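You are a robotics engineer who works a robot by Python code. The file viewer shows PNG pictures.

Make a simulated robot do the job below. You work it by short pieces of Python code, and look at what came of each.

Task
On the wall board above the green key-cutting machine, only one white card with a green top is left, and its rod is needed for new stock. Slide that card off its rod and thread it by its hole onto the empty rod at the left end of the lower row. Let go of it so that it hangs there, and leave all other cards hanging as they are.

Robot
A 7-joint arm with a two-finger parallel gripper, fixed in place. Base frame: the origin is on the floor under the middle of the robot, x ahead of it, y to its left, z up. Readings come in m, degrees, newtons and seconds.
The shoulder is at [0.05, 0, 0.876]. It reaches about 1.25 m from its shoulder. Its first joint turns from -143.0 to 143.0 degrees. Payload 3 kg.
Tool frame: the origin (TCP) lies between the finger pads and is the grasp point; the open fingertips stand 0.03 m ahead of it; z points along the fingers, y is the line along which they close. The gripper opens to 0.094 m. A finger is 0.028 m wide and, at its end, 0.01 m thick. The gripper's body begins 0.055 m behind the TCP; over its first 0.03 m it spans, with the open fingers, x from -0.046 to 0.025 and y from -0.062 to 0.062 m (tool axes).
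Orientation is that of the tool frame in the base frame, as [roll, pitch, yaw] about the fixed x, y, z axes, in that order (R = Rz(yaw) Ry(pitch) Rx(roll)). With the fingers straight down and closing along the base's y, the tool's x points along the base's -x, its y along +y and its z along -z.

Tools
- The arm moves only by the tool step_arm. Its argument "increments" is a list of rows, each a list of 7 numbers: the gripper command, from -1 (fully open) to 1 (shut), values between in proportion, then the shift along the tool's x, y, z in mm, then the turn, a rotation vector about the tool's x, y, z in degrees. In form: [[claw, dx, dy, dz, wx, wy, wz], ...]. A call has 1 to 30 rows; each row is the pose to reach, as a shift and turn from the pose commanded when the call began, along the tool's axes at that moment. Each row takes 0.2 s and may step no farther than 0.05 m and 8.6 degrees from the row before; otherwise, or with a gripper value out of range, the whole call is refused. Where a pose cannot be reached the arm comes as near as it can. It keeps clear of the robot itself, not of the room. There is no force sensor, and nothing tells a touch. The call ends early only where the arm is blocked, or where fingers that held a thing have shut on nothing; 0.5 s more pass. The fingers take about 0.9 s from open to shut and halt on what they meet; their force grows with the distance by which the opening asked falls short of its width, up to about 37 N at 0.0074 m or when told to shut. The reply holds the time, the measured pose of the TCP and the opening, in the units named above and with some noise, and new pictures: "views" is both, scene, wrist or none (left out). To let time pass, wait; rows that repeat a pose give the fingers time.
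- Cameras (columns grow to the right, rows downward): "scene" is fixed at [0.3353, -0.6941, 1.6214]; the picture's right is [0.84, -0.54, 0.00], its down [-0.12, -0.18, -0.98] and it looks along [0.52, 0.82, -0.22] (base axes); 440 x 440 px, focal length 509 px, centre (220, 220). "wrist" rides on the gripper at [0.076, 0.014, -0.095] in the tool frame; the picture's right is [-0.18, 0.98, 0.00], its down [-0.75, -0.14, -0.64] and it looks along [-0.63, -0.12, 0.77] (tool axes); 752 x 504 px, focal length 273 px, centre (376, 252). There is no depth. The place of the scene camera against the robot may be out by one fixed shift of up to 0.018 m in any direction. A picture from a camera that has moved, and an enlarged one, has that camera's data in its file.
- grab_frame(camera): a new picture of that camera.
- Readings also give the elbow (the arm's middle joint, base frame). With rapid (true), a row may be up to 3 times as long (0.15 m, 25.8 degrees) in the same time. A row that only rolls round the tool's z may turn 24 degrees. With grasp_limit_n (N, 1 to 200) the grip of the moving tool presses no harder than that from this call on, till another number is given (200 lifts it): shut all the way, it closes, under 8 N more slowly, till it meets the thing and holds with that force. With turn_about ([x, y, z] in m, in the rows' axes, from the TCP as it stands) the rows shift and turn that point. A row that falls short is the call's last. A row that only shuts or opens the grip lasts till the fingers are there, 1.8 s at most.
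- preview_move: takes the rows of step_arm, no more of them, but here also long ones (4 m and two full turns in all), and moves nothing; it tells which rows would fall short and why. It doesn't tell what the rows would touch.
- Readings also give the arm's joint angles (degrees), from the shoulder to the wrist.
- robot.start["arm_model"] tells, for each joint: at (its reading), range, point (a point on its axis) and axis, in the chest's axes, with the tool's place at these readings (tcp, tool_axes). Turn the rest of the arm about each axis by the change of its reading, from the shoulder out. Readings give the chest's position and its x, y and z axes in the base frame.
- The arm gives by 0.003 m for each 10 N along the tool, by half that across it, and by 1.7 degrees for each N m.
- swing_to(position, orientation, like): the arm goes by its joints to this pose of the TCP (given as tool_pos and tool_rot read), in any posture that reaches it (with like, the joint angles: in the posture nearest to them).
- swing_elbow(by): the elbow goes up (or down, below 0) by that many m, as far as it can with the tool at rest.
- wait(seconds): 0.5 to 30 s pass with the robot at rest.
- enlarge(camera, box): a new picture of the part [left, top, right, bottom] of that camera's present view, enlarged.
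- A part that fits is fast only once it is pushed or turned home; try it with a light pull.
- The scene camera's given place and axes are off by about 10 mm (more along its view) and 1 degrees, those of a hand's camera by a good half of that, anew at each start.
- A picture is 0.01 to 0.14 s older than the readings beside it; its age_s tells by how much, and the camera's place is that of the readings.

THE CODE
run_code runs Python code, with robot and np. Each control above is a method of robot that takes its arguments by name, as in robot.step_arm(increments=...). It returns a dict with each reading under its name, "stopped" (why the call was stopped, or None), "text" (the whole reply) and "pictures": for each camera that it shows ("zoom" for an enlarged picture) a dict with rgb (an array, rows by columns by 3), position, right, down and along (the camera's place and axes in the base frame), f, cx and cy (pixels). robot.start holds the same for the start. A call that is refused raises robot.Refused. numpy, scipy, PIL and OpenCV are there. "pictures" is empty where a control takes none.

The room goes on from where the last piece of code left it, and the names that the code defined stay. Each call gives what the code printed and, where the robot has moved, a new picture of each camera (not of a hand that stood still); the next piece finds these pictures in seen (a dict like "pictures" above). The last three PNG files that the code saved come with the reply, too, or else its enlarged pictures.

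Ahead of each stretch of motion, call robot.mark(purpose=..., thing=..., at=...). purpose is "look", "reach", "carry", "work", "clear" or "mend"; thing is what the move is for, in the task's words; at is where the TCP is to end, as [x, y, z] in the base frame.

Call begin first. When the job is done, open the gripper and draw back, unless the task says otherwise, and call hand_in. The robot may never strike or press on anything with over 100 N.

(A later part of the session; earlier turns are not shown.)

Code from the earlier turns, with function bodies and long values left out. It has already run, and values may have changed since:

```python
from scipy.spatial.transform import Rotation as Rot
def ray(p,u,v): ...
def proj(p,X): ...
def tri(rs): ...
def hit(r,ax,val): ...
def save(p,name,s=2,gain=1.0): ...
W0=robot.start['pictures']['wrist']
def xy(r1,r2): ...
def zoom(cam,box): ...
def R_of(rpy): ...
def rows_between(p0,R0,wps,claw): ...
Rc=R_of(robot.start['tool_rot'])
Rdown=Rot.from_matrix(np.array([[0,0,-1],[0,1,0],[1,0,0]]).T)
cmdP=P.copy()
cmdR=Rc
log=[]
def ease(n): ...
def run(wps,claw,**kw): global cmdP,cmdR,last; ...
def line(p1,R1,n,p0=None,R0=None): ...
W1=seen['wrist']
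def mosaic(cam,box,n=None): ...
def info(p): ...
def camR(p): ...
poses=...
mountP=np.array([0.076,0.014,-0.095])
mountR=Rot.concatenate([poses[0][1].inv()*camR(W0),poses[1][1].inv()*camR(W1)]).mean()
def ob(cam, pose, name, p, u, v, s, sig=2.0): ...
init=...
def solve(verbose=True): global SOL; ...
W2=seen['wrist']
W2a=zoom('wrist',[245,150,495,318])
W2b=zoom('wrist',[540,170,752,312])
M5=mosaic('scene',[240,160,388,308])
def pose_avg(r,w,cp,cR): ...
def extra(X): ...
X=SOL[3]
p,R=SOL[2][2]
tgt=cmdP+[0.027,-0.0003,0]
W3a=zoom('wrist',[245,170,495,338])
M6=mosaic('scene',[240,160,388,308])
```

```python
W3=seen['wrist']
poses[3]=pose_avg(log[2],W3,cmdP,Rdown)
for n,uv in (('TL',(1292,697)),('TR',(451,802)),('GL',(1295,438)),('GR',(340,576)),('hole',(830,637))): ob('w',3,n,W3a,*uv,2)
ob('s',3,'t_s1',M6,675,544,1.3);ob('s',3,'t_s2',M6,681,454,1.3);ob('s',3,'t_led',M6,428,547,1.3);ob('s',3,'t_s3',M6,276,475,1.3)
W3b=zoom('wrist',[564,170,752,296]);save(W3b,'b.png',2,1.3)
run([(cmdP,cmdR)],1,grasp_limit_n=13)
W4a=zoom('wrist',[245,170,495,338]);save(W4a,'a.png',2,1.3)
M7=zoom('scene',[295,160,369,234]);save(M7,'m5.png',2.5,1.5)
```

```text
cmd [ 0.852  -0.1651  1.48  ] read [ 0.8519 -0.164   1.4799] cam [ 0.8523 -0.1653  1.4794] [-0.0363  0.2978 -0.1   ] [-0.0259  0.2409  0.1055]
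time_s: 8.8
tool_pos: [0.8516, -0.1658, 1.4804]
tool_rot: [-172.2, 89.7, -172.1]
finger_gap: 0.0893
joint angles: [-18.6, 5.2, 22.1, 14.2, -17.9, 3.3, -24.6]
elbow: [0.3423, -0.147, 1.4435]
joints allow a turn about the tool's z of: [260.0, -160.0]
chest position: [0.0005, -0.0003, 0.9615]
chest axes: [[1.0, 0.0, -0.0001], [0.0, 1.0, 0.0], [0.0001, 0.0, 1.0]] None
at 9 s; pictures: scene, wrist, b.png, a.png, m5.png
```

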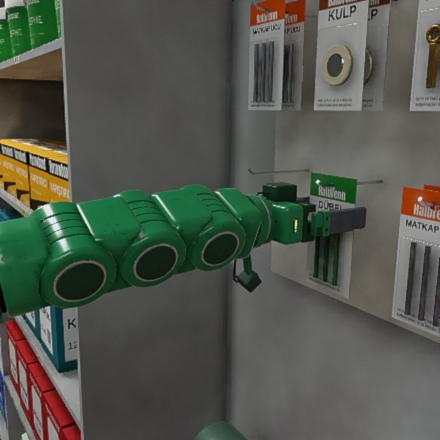

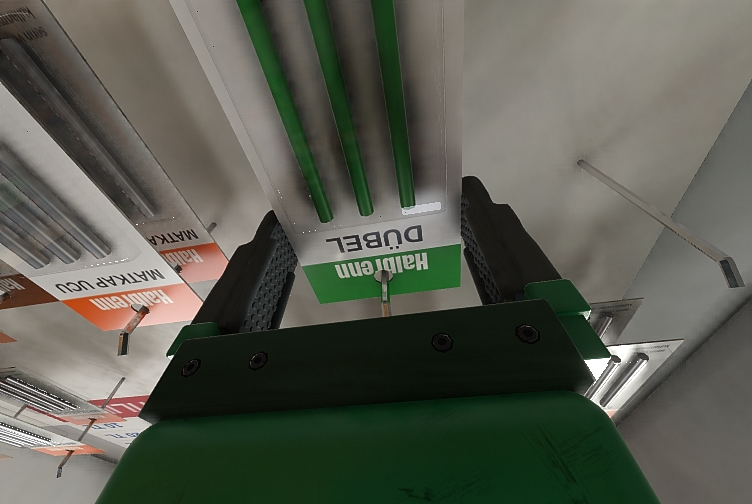

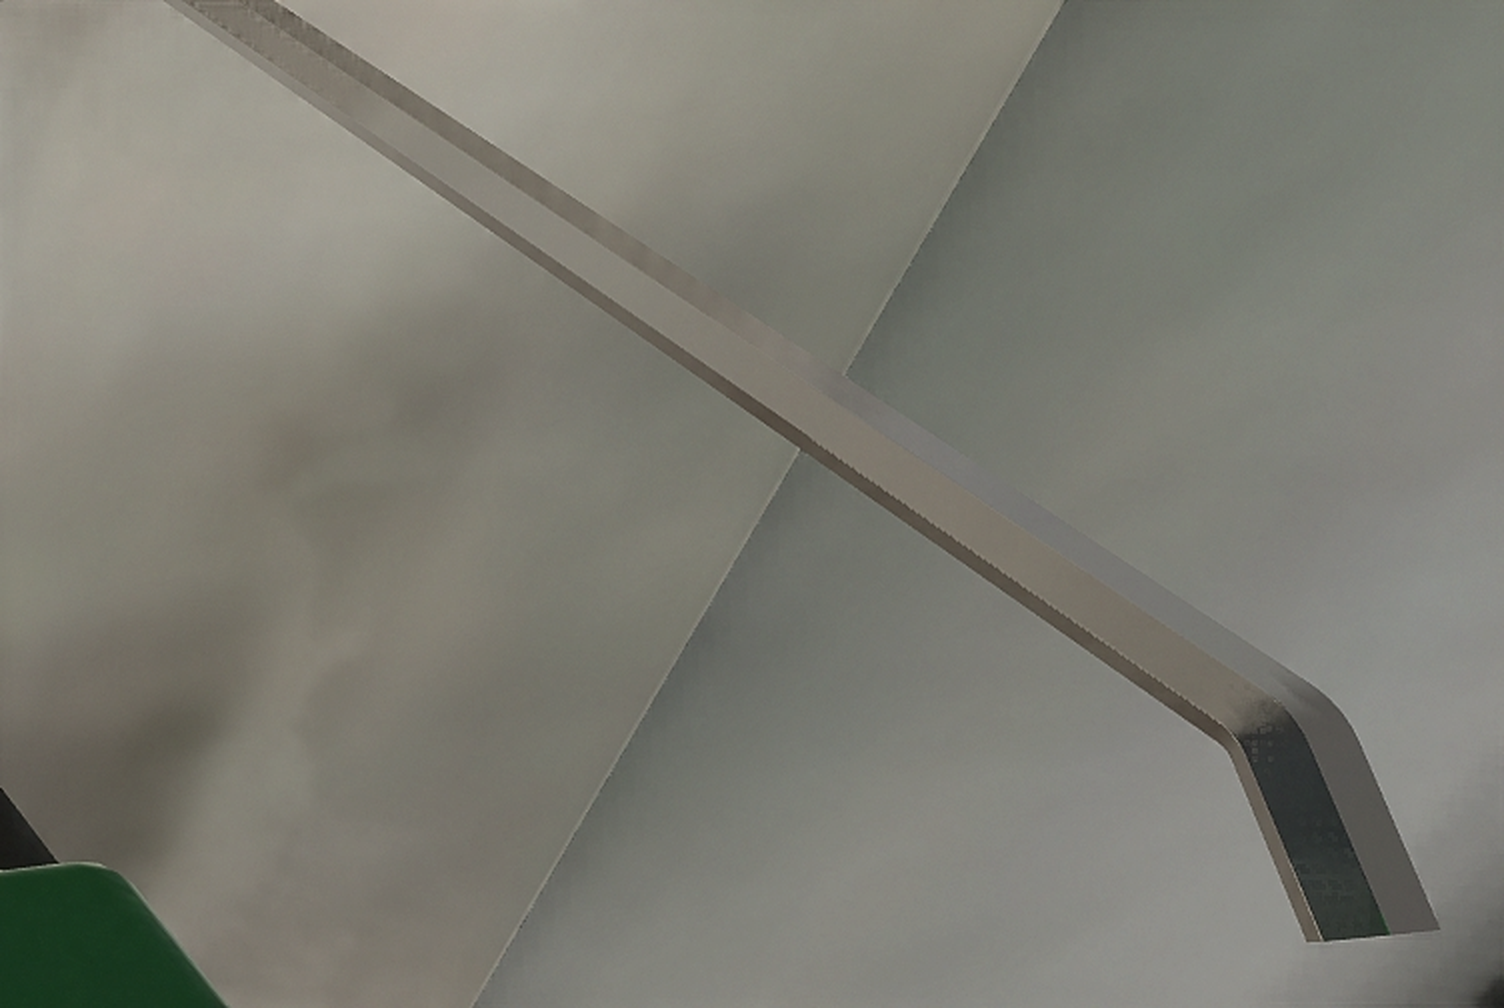

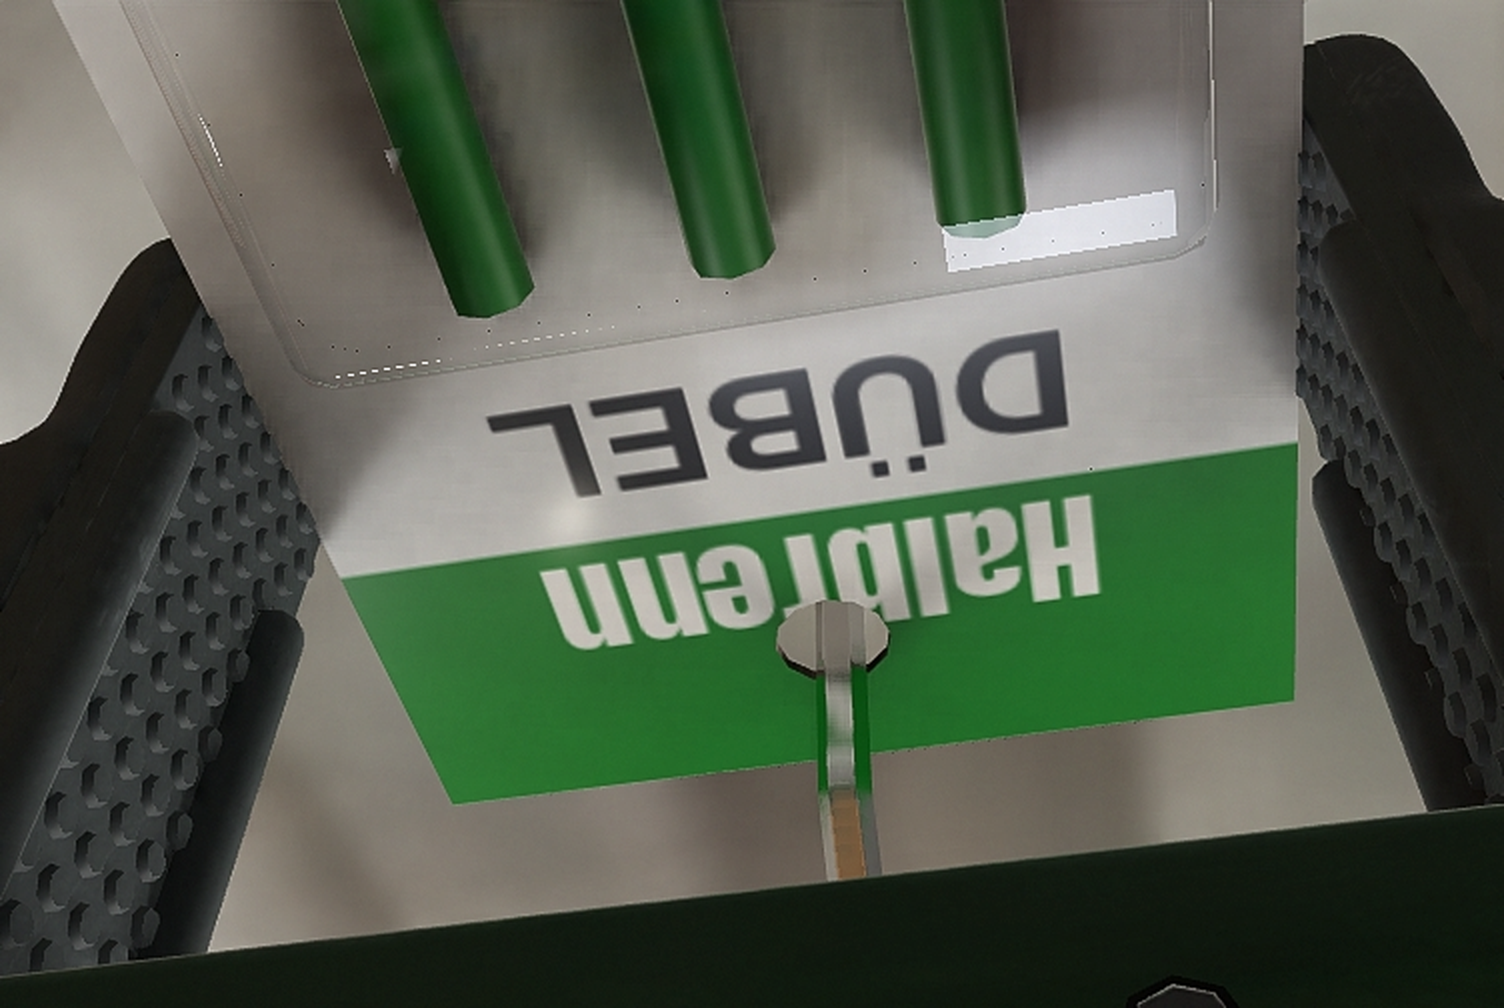

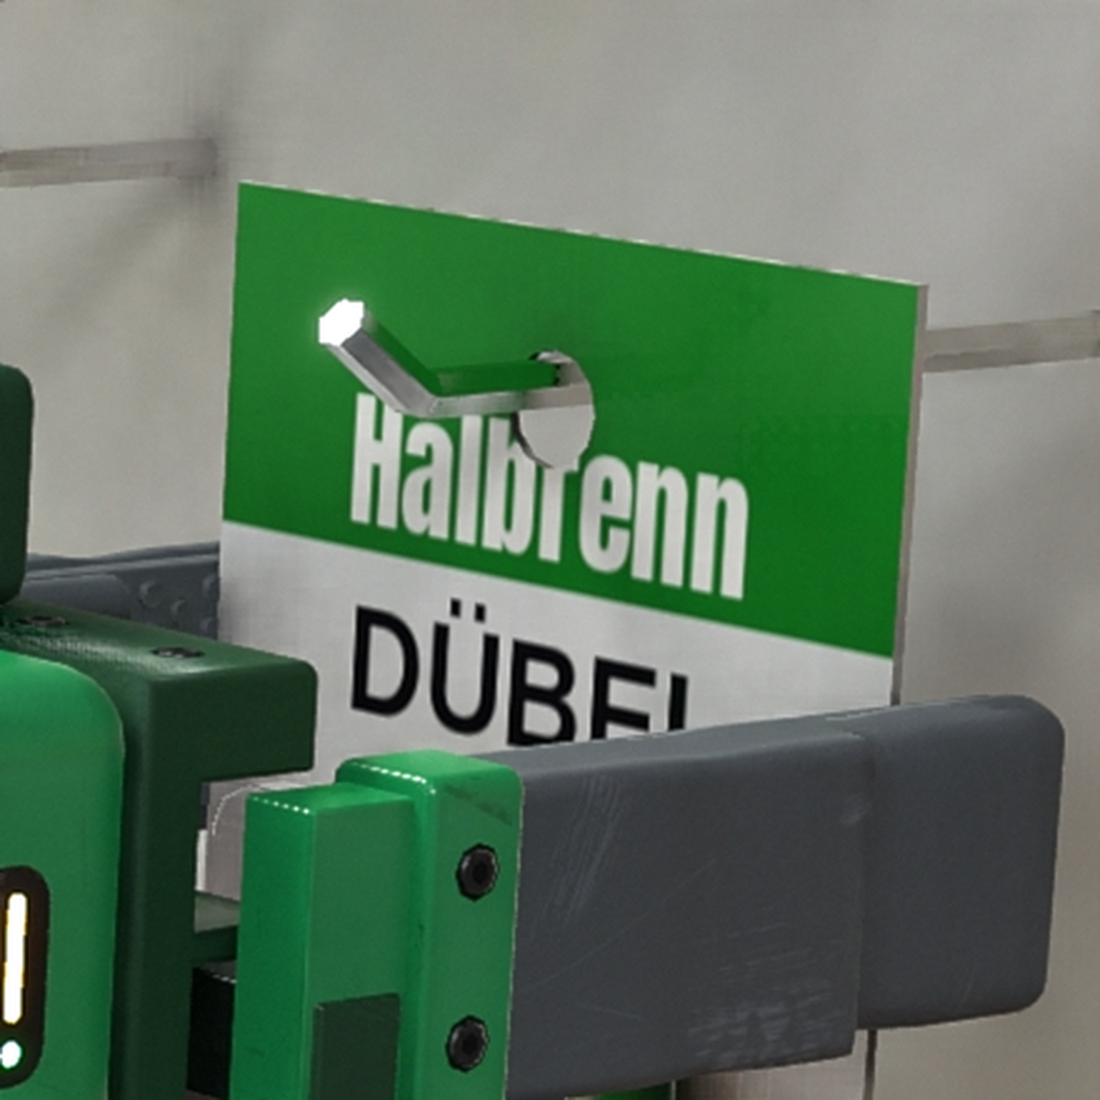

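```python
ob('w',3,'tip2',W3b,1373,936,2,4);ob('w',3,'bend2',W3b,1283,722,2,12)
s=solve(False);X=SOL[3]
for n in ('hole','tip1','tip2','bend2','root2'):print(n,X[n])
print(2*s.cost,SOL[2][3][0])
G=cmdP.copy()
off=[(-0.5,1.2),(-3,2.6),(-7,3.0),(-12,3.0),(-16.5,3.2),(-20,4.7),(-23.5,7.1),(-27,9.6),(-31,11.8),(-36,12.6),(-41,12.6),(-44,12.6)]
wps=[(G+np.array([a,0.2,b])/1000,Rdown) for a,b in off]
robot.mark(purpose='work',thing='white card with a green top: slide it off its rod',at=list(map(float,wps[-1][0])))
run(wps,1)
W5a=zoom('wrist',[245,170,495,338]);save(W5a,'a.png',2,1.3)
M8=zoom('scene',[268,156,342,230]);save(M8,'m5.png',2.5,1.5)
W5b=zoom('wrist',[540,126,728,252]);save(W5b,'b.png',2,1.3)
```

```text
hole [ 0.87   -0.1649  1.5147]
tip1 [ 0.8424 -0.1649  1.5249]
tip2 [0.8423 0.0004 1.525 ]
bend2 [0.8526 0.0005 1.5174]
root2 [0.9753 0.0009 1.5169]
20.609211322883144 [ 0.8525 -0.1647  1.4799]
time_s: 11.5
tool_pos: [0.8073, -0.1639, 1.4916]
tool_rot: [-169.7, 89.6, -169.7]
finger_gap: 0.0893
joint angles: [-10.3, 3.5, 19.0, 17.4, -17.3, 2.1, -20.1]
elbow: [0.3019, -0.1573, 1.4681]
joints allow a turn about the tool's z of: [270.0, -180.0]
chest position: [0.0005, -0.0003, 0.9615]
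chest axes: [[1.0, 0.0, -0.0001], [0.0, 1.0, 0.0], [0.0001, 0.0, 1.0]] None
at 12 s; pictures: scene, wrist, a.png, m5.png, b.png
```

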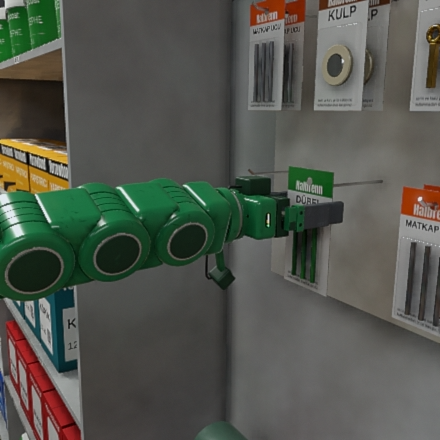

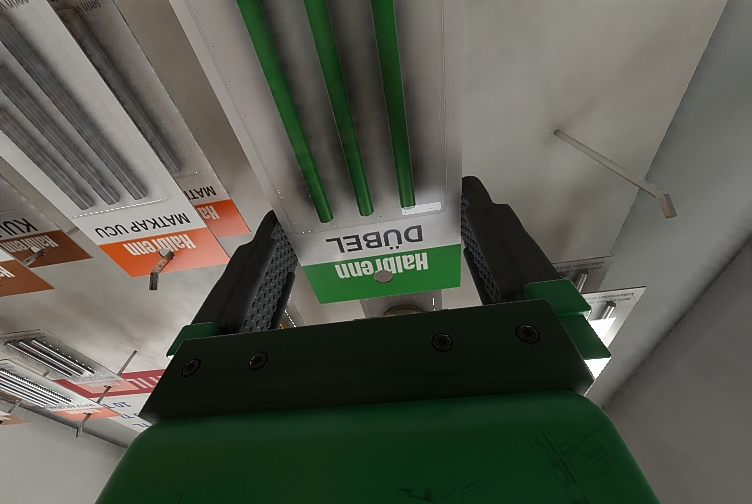

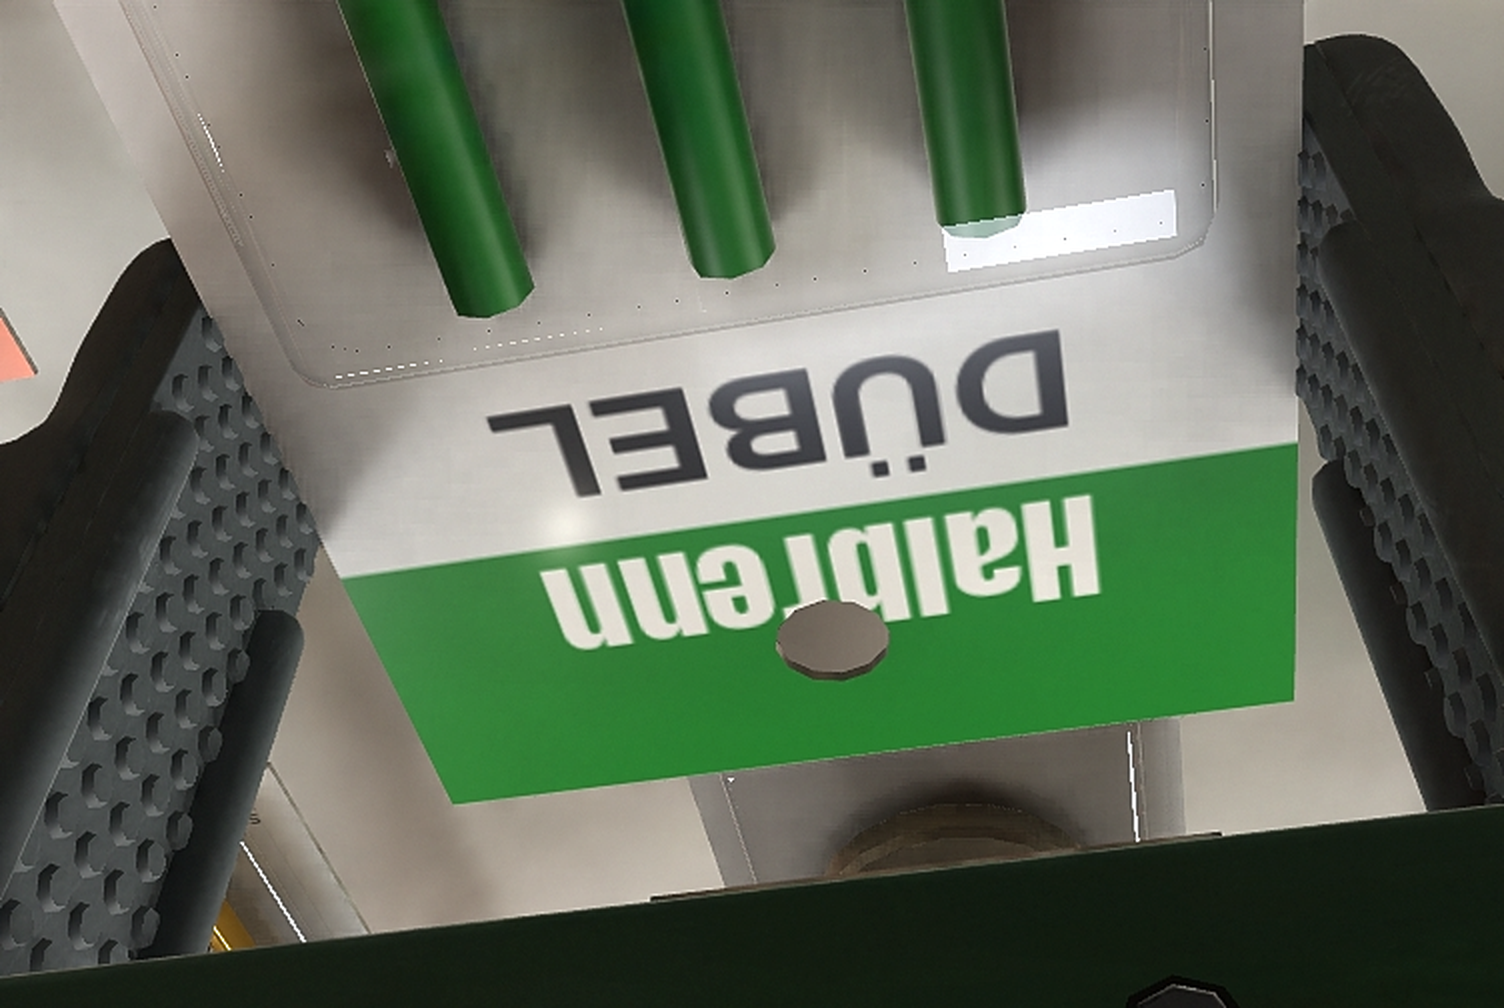

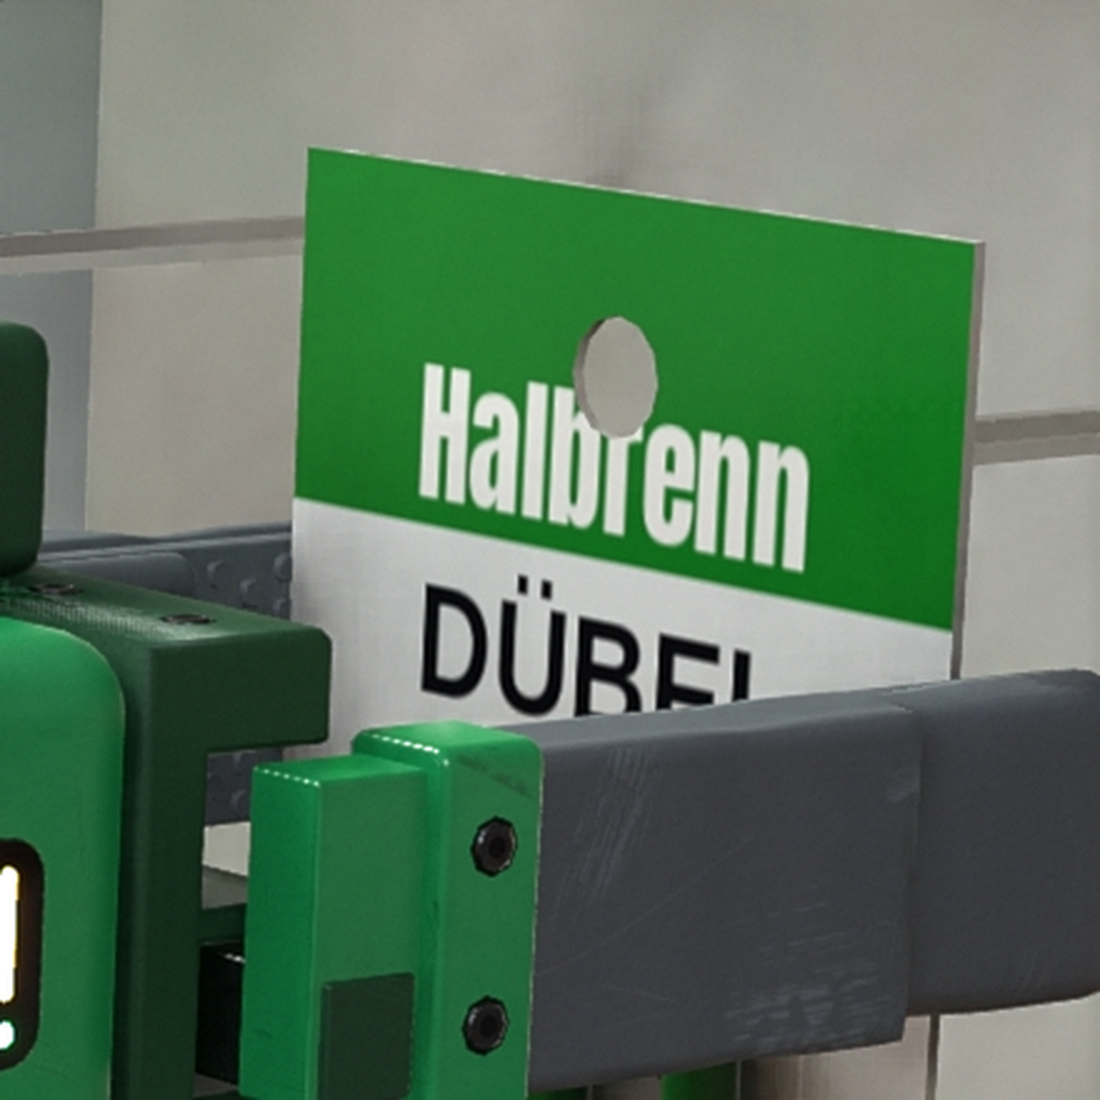

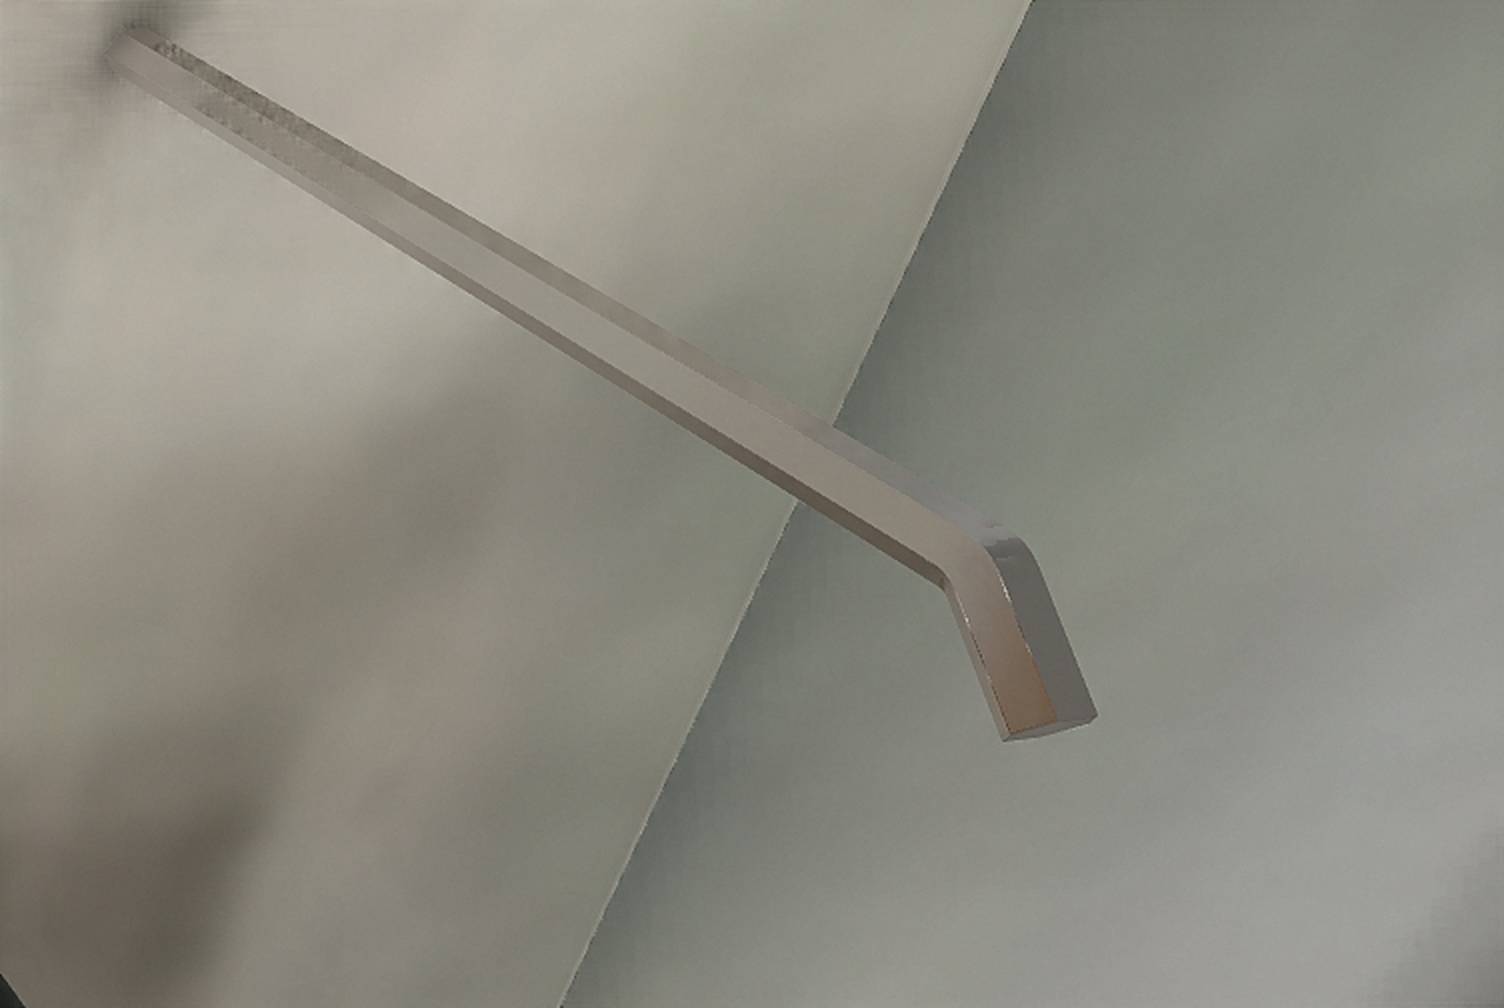

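```python
W5=seen['wrist']
poses[5]=pose_avg(log[-1],W5,cmdP,Rdown)
ob('w',5,'tip2',W5b,1050,728,2,3);ob('w',5,'root2',W5b,128,50,2,5)
for n,w,sc,ini in (('t_TL',(1294,700),(309,149),[-.052,.045,.018]),('t_TR',(454,804),(975,243),[-.052,-.045,.018]),('t_GL',(1297,442),(294,498),[-.018,.045,.018]),('t_GR',(343,579),(953,632),[-.018,-.045,.018]),('t_hole',(833,640),(616,377),[-.035,0,.018])):
    init[n]=ini;ob('w',5,n,W5a,*w,2);ob('s',5,n,M8,*sc,2.5)
s=solve(False);X=SOL[3]
for n in ('hole','tip1','tip2','bend2','root2','t_hole'):print(n,X[n])
print(2*s.cost,SOL[2][5][0],SOL[2][5][0]+SOL[2][5][1].apply(X['t_hole']))
D=X['tip2']-X['tip1'];print(D)
G2=G+D+[0,0.0002,0]
p0=cmdP.copy();p1=G2+np.array([-33.5,0,11.8])/1000
sy=np.r_[ease(10),1,1];sx=np.r_[np.zeros(7),ease(5)]
wps=[(np.array([p0[0]+(p1[0]-p0[0])*a,p0[1]+(p1[1]-p0[1])*b,p0[2]+(p1[2]-p0[2])*b]),Rdown) for a,b in zip(sx,sy)]
pv=robot.preview_move(increments=rows_between(cmdP,cmdR,wps,1))['text'];print(pv)
assert 'every row' in pv and abs(D[1]-0.165)<0.002
robot.mark(purpose='carry',thing='white card with a green top, to the empty rod at the left end of the lower row',at=list(map(float,p1)))
run(wps,1)
W6a=zoom('wrist',[245,170,495,338]);save(W6a,'a.png',2,1.3)
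M9=zoom('scene',[212,146,286,220]);save(M9,'m5.png',2.5,1.5)
```

```text
cmd [ 0.808  -0.1649  1.4926] read [ 0.8073 -0.1639  1.4916] cam [ 0.809  -0.1638  1.4918] [-0.0715  0.3936  0.    ] [0.0458 0.3204 0.1866]
hole [ 0.8698 -0.1647  1.515 ]
tip1 [ 0.8421 -0.1647  1.5252]
tip2 [0.842  0.0007 1.5253]
bend2 [0.8523 0.0008 1.5176]
root2 [0.9749 0.0011 1.5175]
t_hole [-0.0353 -0.      0.0173]
29.67907823835813 [ 0.8088 -0.1647  1.4913] [ 0.8262 -0.1648  1.5265]
[-0.0001  0.1654  0.0001]
every row is in reach
time_s: 14.2
tool_pos: [0.8186, 0.0009, 1.4939]
tool_rot: [-173.2, 89.8, -173.4]
finger_gap: 0.0893
joint angles: [0.0, 4.2, -0.1, 20.1, 1.2, -0.8, -1.0]
elbow: [0.3096, 0.0005, 1.5058]
joints allow a turn about the tool's z of: [300.0, -300.0]
chest position: [0.0005, -0.0003, 0.9615]
chest axes: [[1.0, 0.0, -0.0001], [0.0, 1.0, 0.0], [0.0001, 0.0, 1.0]] None
at 14 s; pictures: scene, wrist, a.png, m5.png
```

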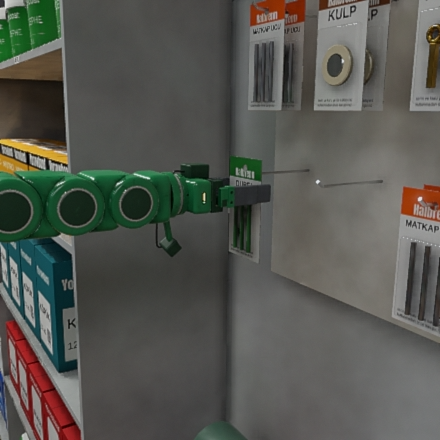

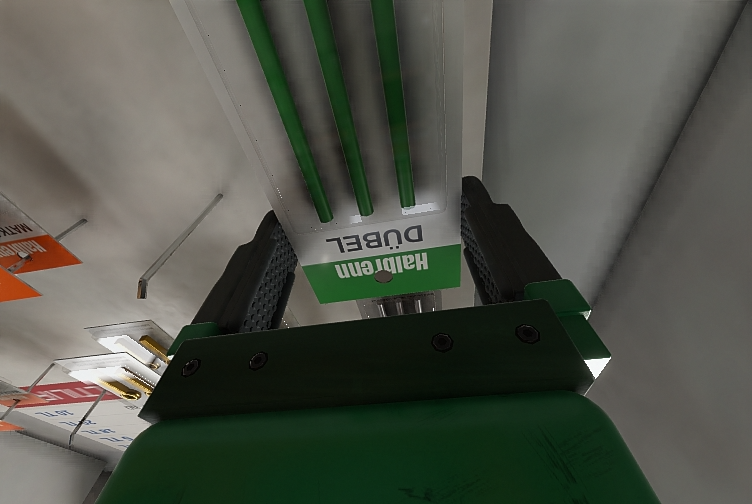

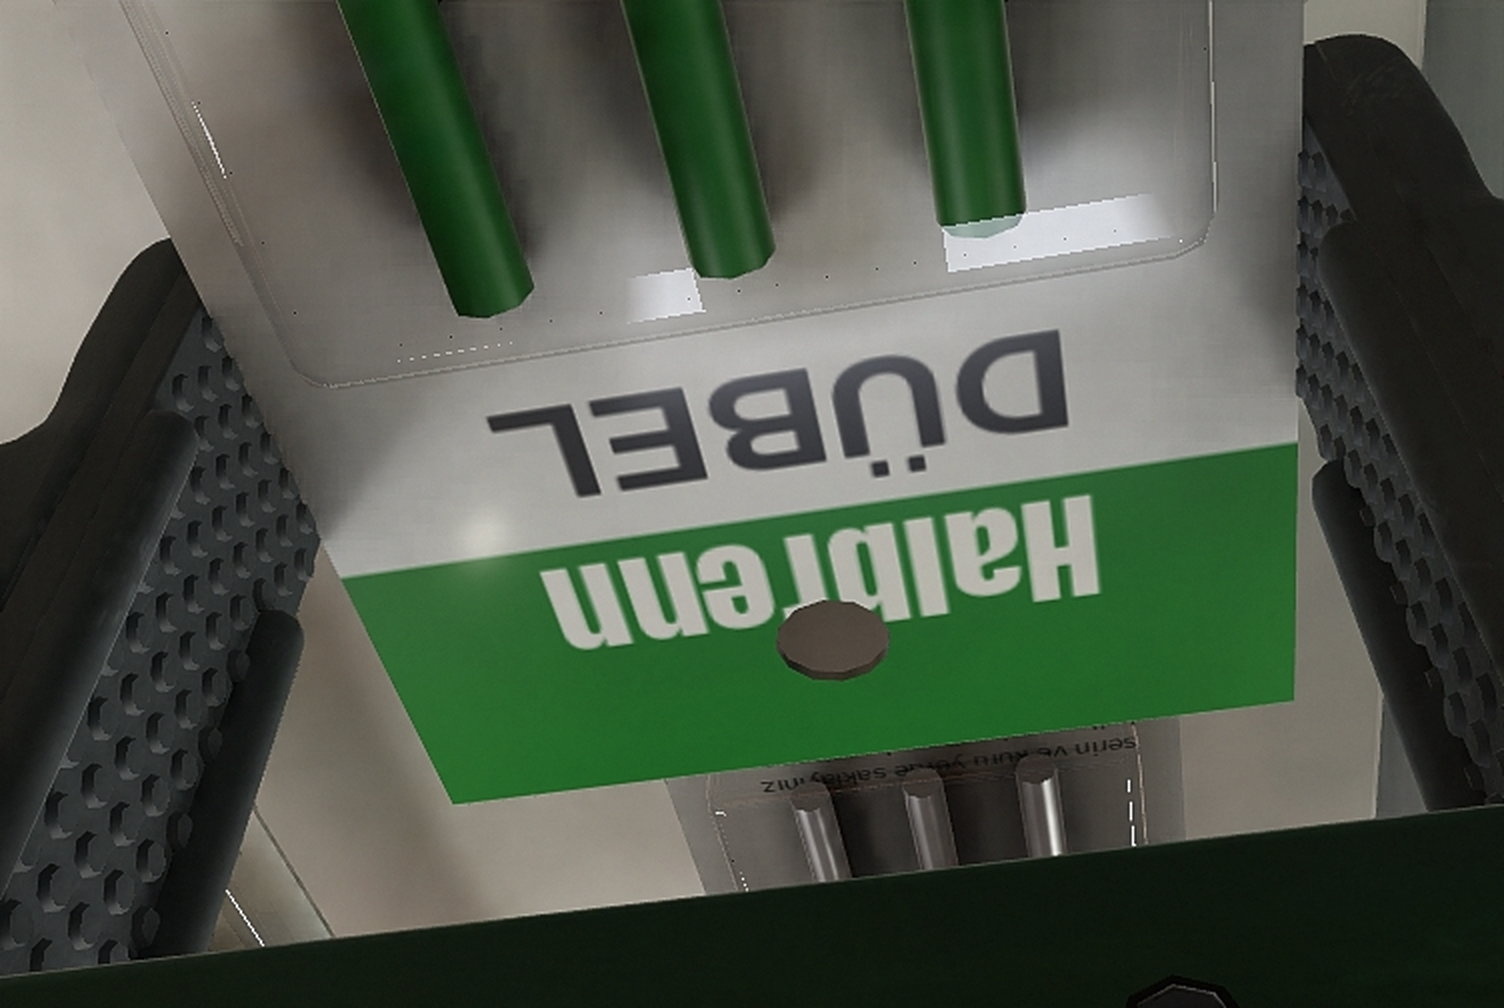

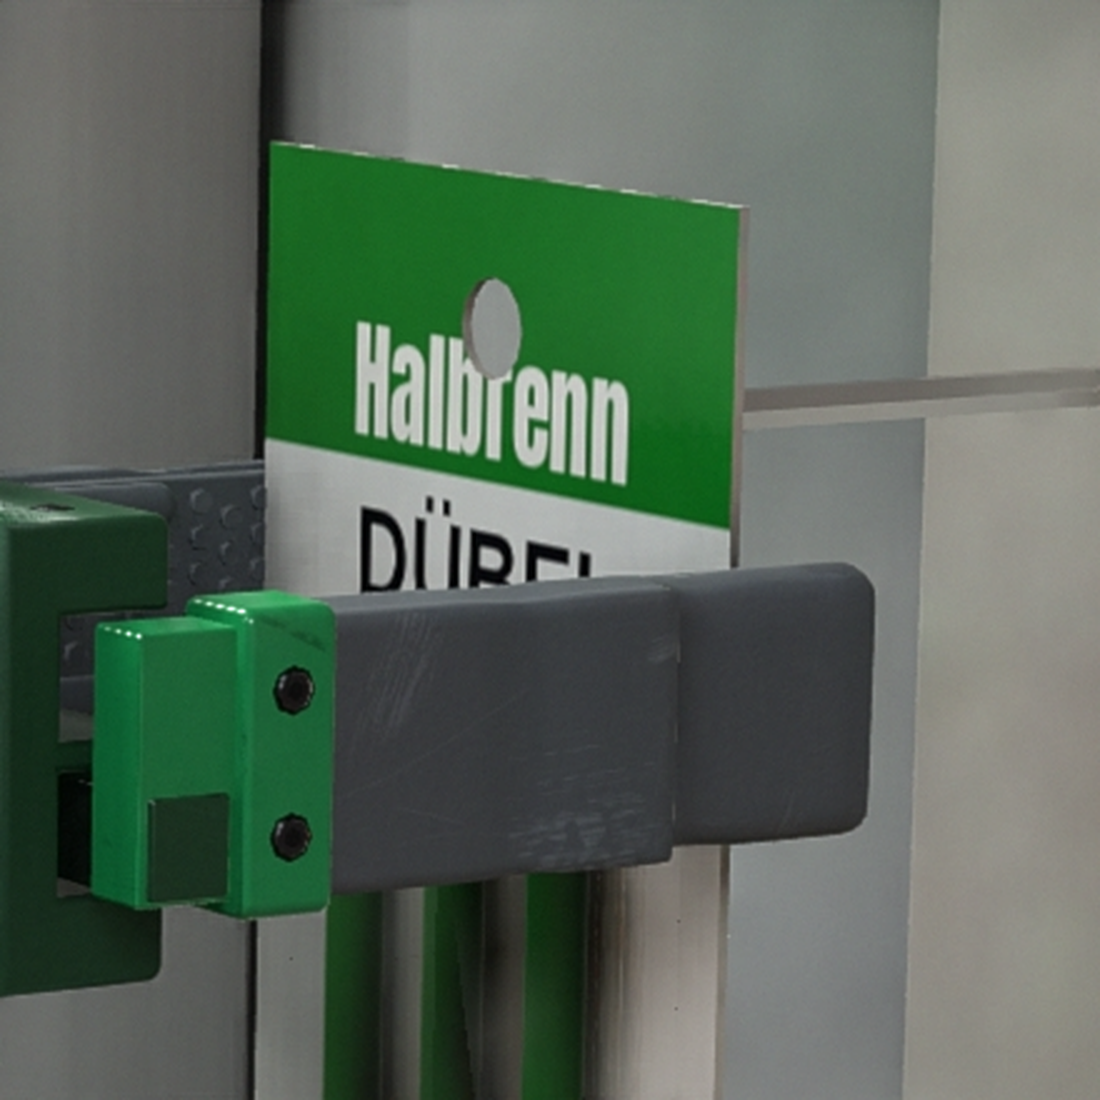

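```python
W6=seen['wrist']
poses[6]=pose_avg(log[-1],W6,cmdP,Rdown)
for n,sc in (('t_TL',(272,142)),('t_TR',(739,208)),('t_GL',(265,437)),('t_GR',(730,530)),('t_hole',(492,328))): ob('s',6,n,M9,*sc,2.5)
s=solve(False);X=SOL[3]
print(2*s.cost,SOL[2][6][0],'hole',SOL[2][6][0]+SOL[2][6][1].apply(X['t_hole']),'tip',X['tip2'])
W6b=zoom('wrist',[90,184,278,310]);save(W6b,'b.png',2,1.3)
```

```text
cmd [0.8184 0.0005 1.4919] read [0.8186 0.0009 1.4939] cam [0.8175 0.0018 1.4921] [-0.0233  0.1986 -0.2   ] [0.0522 0.2519 0.0157]
32.71405754737526 [0.8178 0.0013 1.4929] hole [0.8348 0.0013 1.528 ] tip [0.842  0.0005 1.525 ]
at 14 s; pictures: b.png
```

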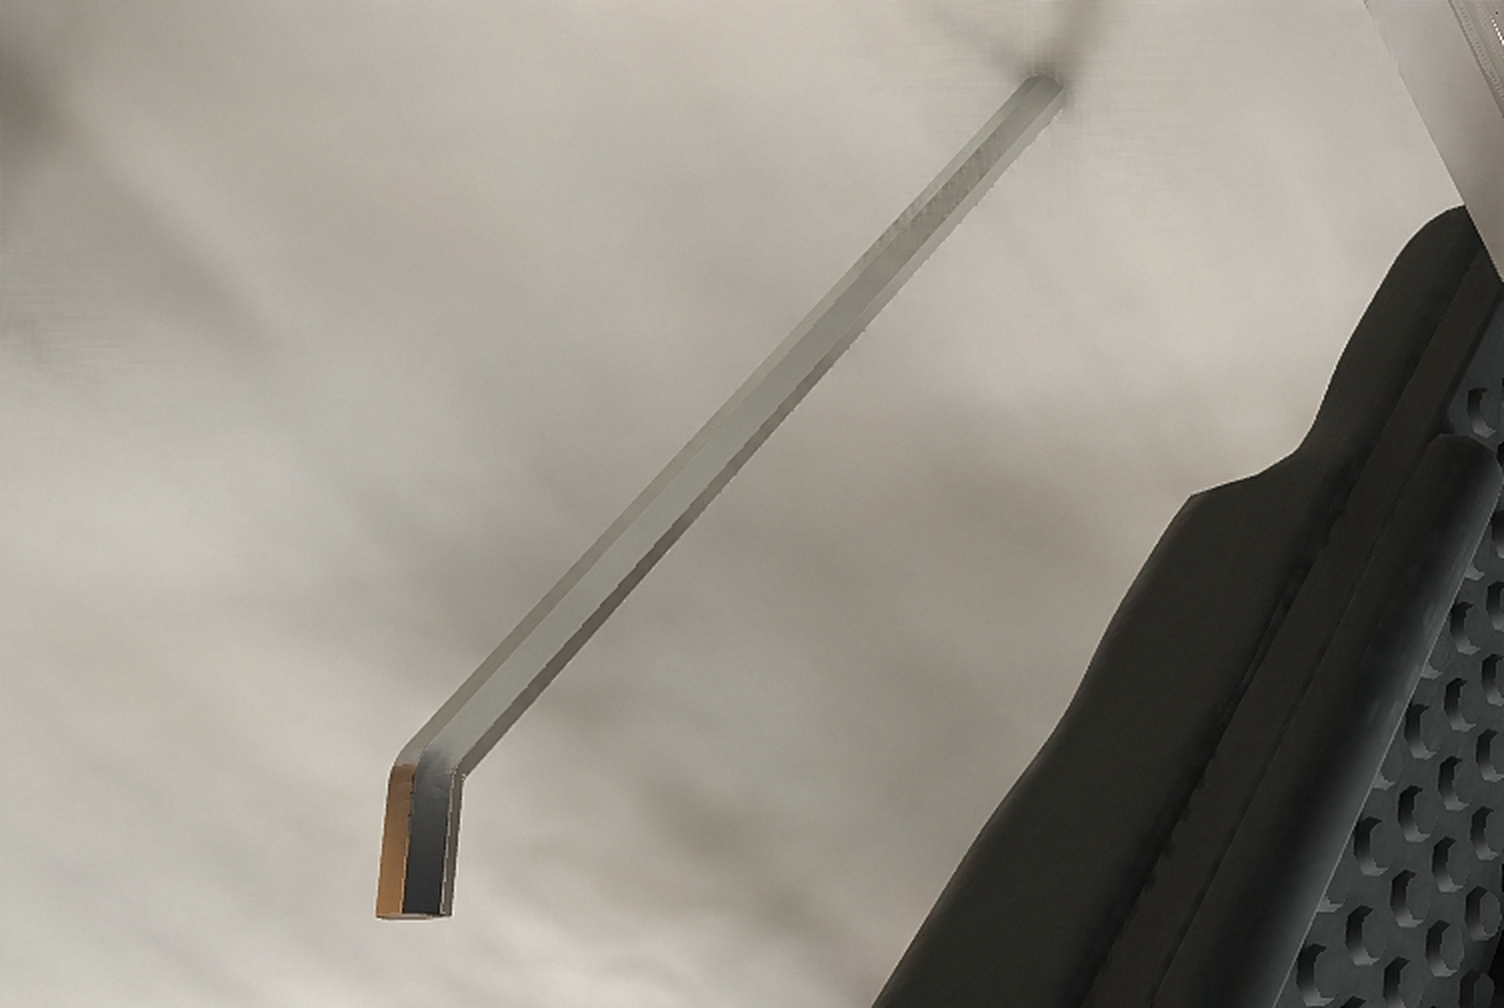

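```python
ob('w',6,'tip1',W6b,414,916,2,3)
s=solve(False);X=SOL[3]
H=SOL[2][6][0]+SOL[2][6][1].apply(X['t_hole'])+[0.0007,0,0]
print(2*s.cost,H,X['tip2'],X['bend2'])
K=cmdP-H;T=X['tip2']
assert abs(H[1]-T[1])<0.002
off=[(-5,2.3),(-2.5,1.4),(0.3,-0.2),(3.2,-2.3),(5.5,-4.0),(6.8,-5.0)]
wps=[(K+T+np.array([a,0,b])/1000,Rdown) for a,b in off]
robot.mark(purpose='work',thing='white card with a green top: thread its hole onto the empty rod',at=list(map(float,wps[-1][0])))
run(wps,1)
W7a=zoom('wrist',[245,170,495,338]);save(W7a,'a.png',2,1.3)
M10=zoom('scene',[212,146,286,220]);save(M10,'m5.png',2.5,1.5)
```

```text
33.182872655780194 [0.8356 0.0014 1.5279] [0.8418 0.0003 1.5249] [0.852  0.0004 1.5173]
time_s: 15.9
tool_pos: [0.8307, 0.0005, 1.4834]
tool_rot: [-171.5, 89.6, -171.5]
finger_gap: 0.0893
joint angles: [-0.1, 4.8, 0.1, 19.8, 1.0, -1.1, -1.2]
elbow: [0.3228, -0.0029, 1.5026]
joints allow a turn about the tool's z of: [300.0, -300.0]
chest position: [0.0005, -0.0003, 0.9615]
chest axes: [[1.0, 0.0, -0.0001], [0.0, 1.0, 0.0], [0.0001, 0.0, 1.0]] None
at 16 s; pictures: scene, wrist, a.png, m5.png
```

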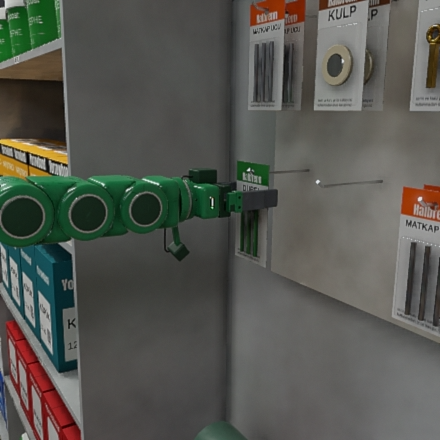

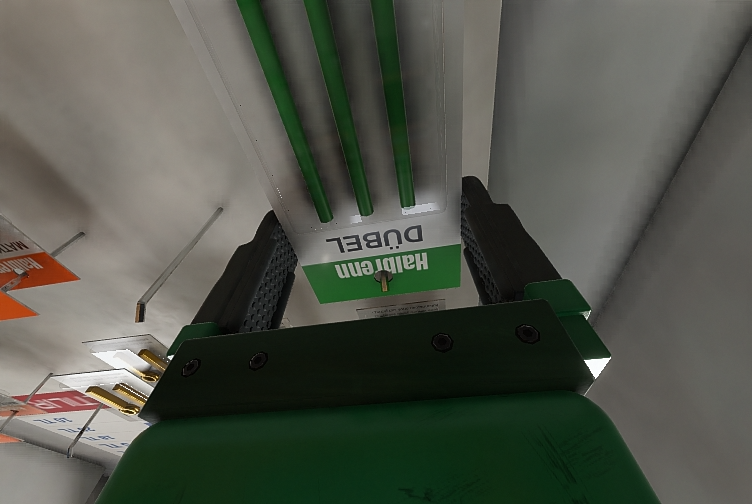

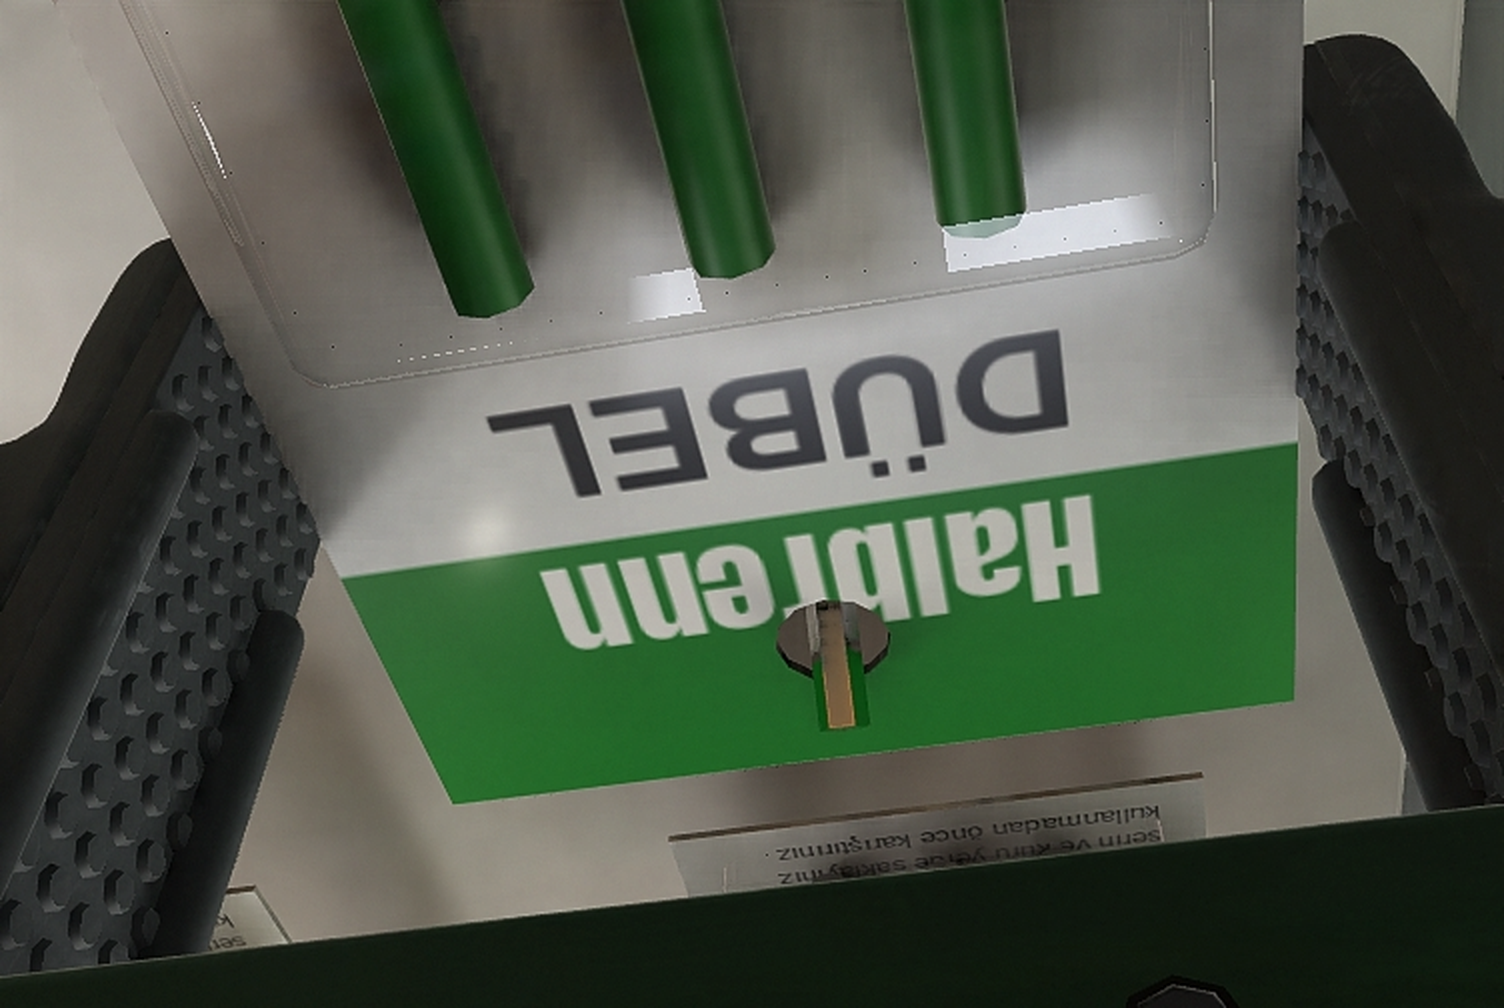

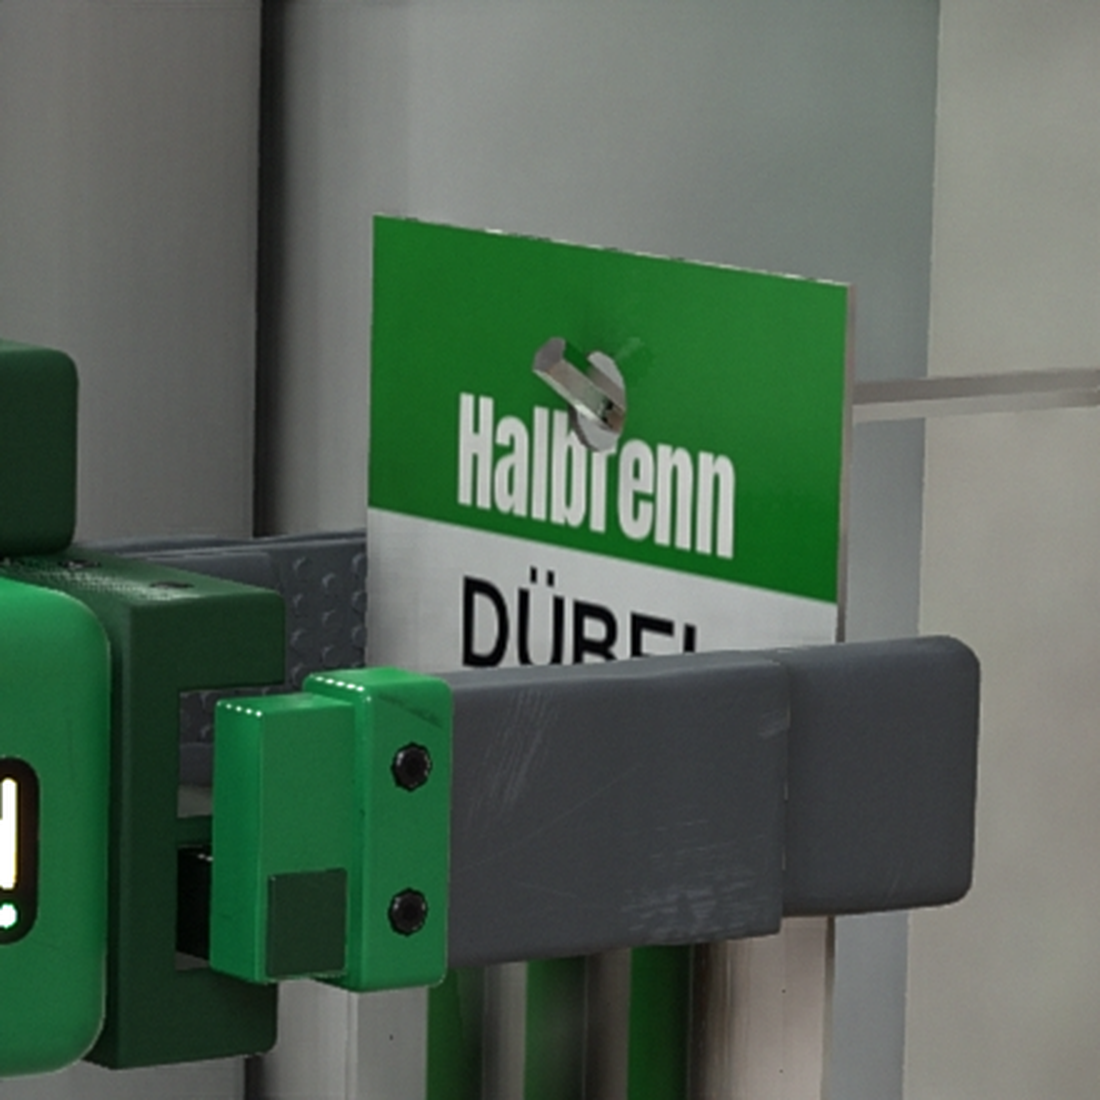

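```python
off=[(8.8,-6.6),(12,-7.6),(18,-7.6),(26,-7.6),(35,-7.6),(43,-7.6),(49,-7.9),(52,-9.0),(52.5,-10.2)]
wps=[(K+T+np.array([a,0,b])/1000,Rdown) for a,b in off]
robot.mark(purpose='carry',thing='white card with a green top: along the left rod, to hang there',at=list(map(float,wps[-1][0])))
run(wps,1)
W8a=zoom('wrist',[245,170,495,338]);save(W8a,'a.png',1.5,1.3)
M11=zoom('scene',[232,146,306,220]);save(M11,'m5.png',2.5,1.5)
```

```text
time_s: 17.9
tool_pos: [0.8772, -0.0008, 1.4798]
tool_rot: [13.4, 89.6, 13.3]
finger_gap: 0.0893
joint angles: [-0.1, 7.1, 0.1, 17.5, 1.0, -0.5, -1.1]
elbow: [0.3692, 0.0008, 1.4833]
joints allow a turn about the tool's z of: [310.0, -310.0]
chest position: [0.0004, -0.0003, 0.9615]
chest axes: [[1.0, 0.0, 0.0], [0.0, 1.0, 0.0], [0.0, 0.0, 1.0]] None
at 18 s; pictures: scene, wrist, a.png, m5.png
```

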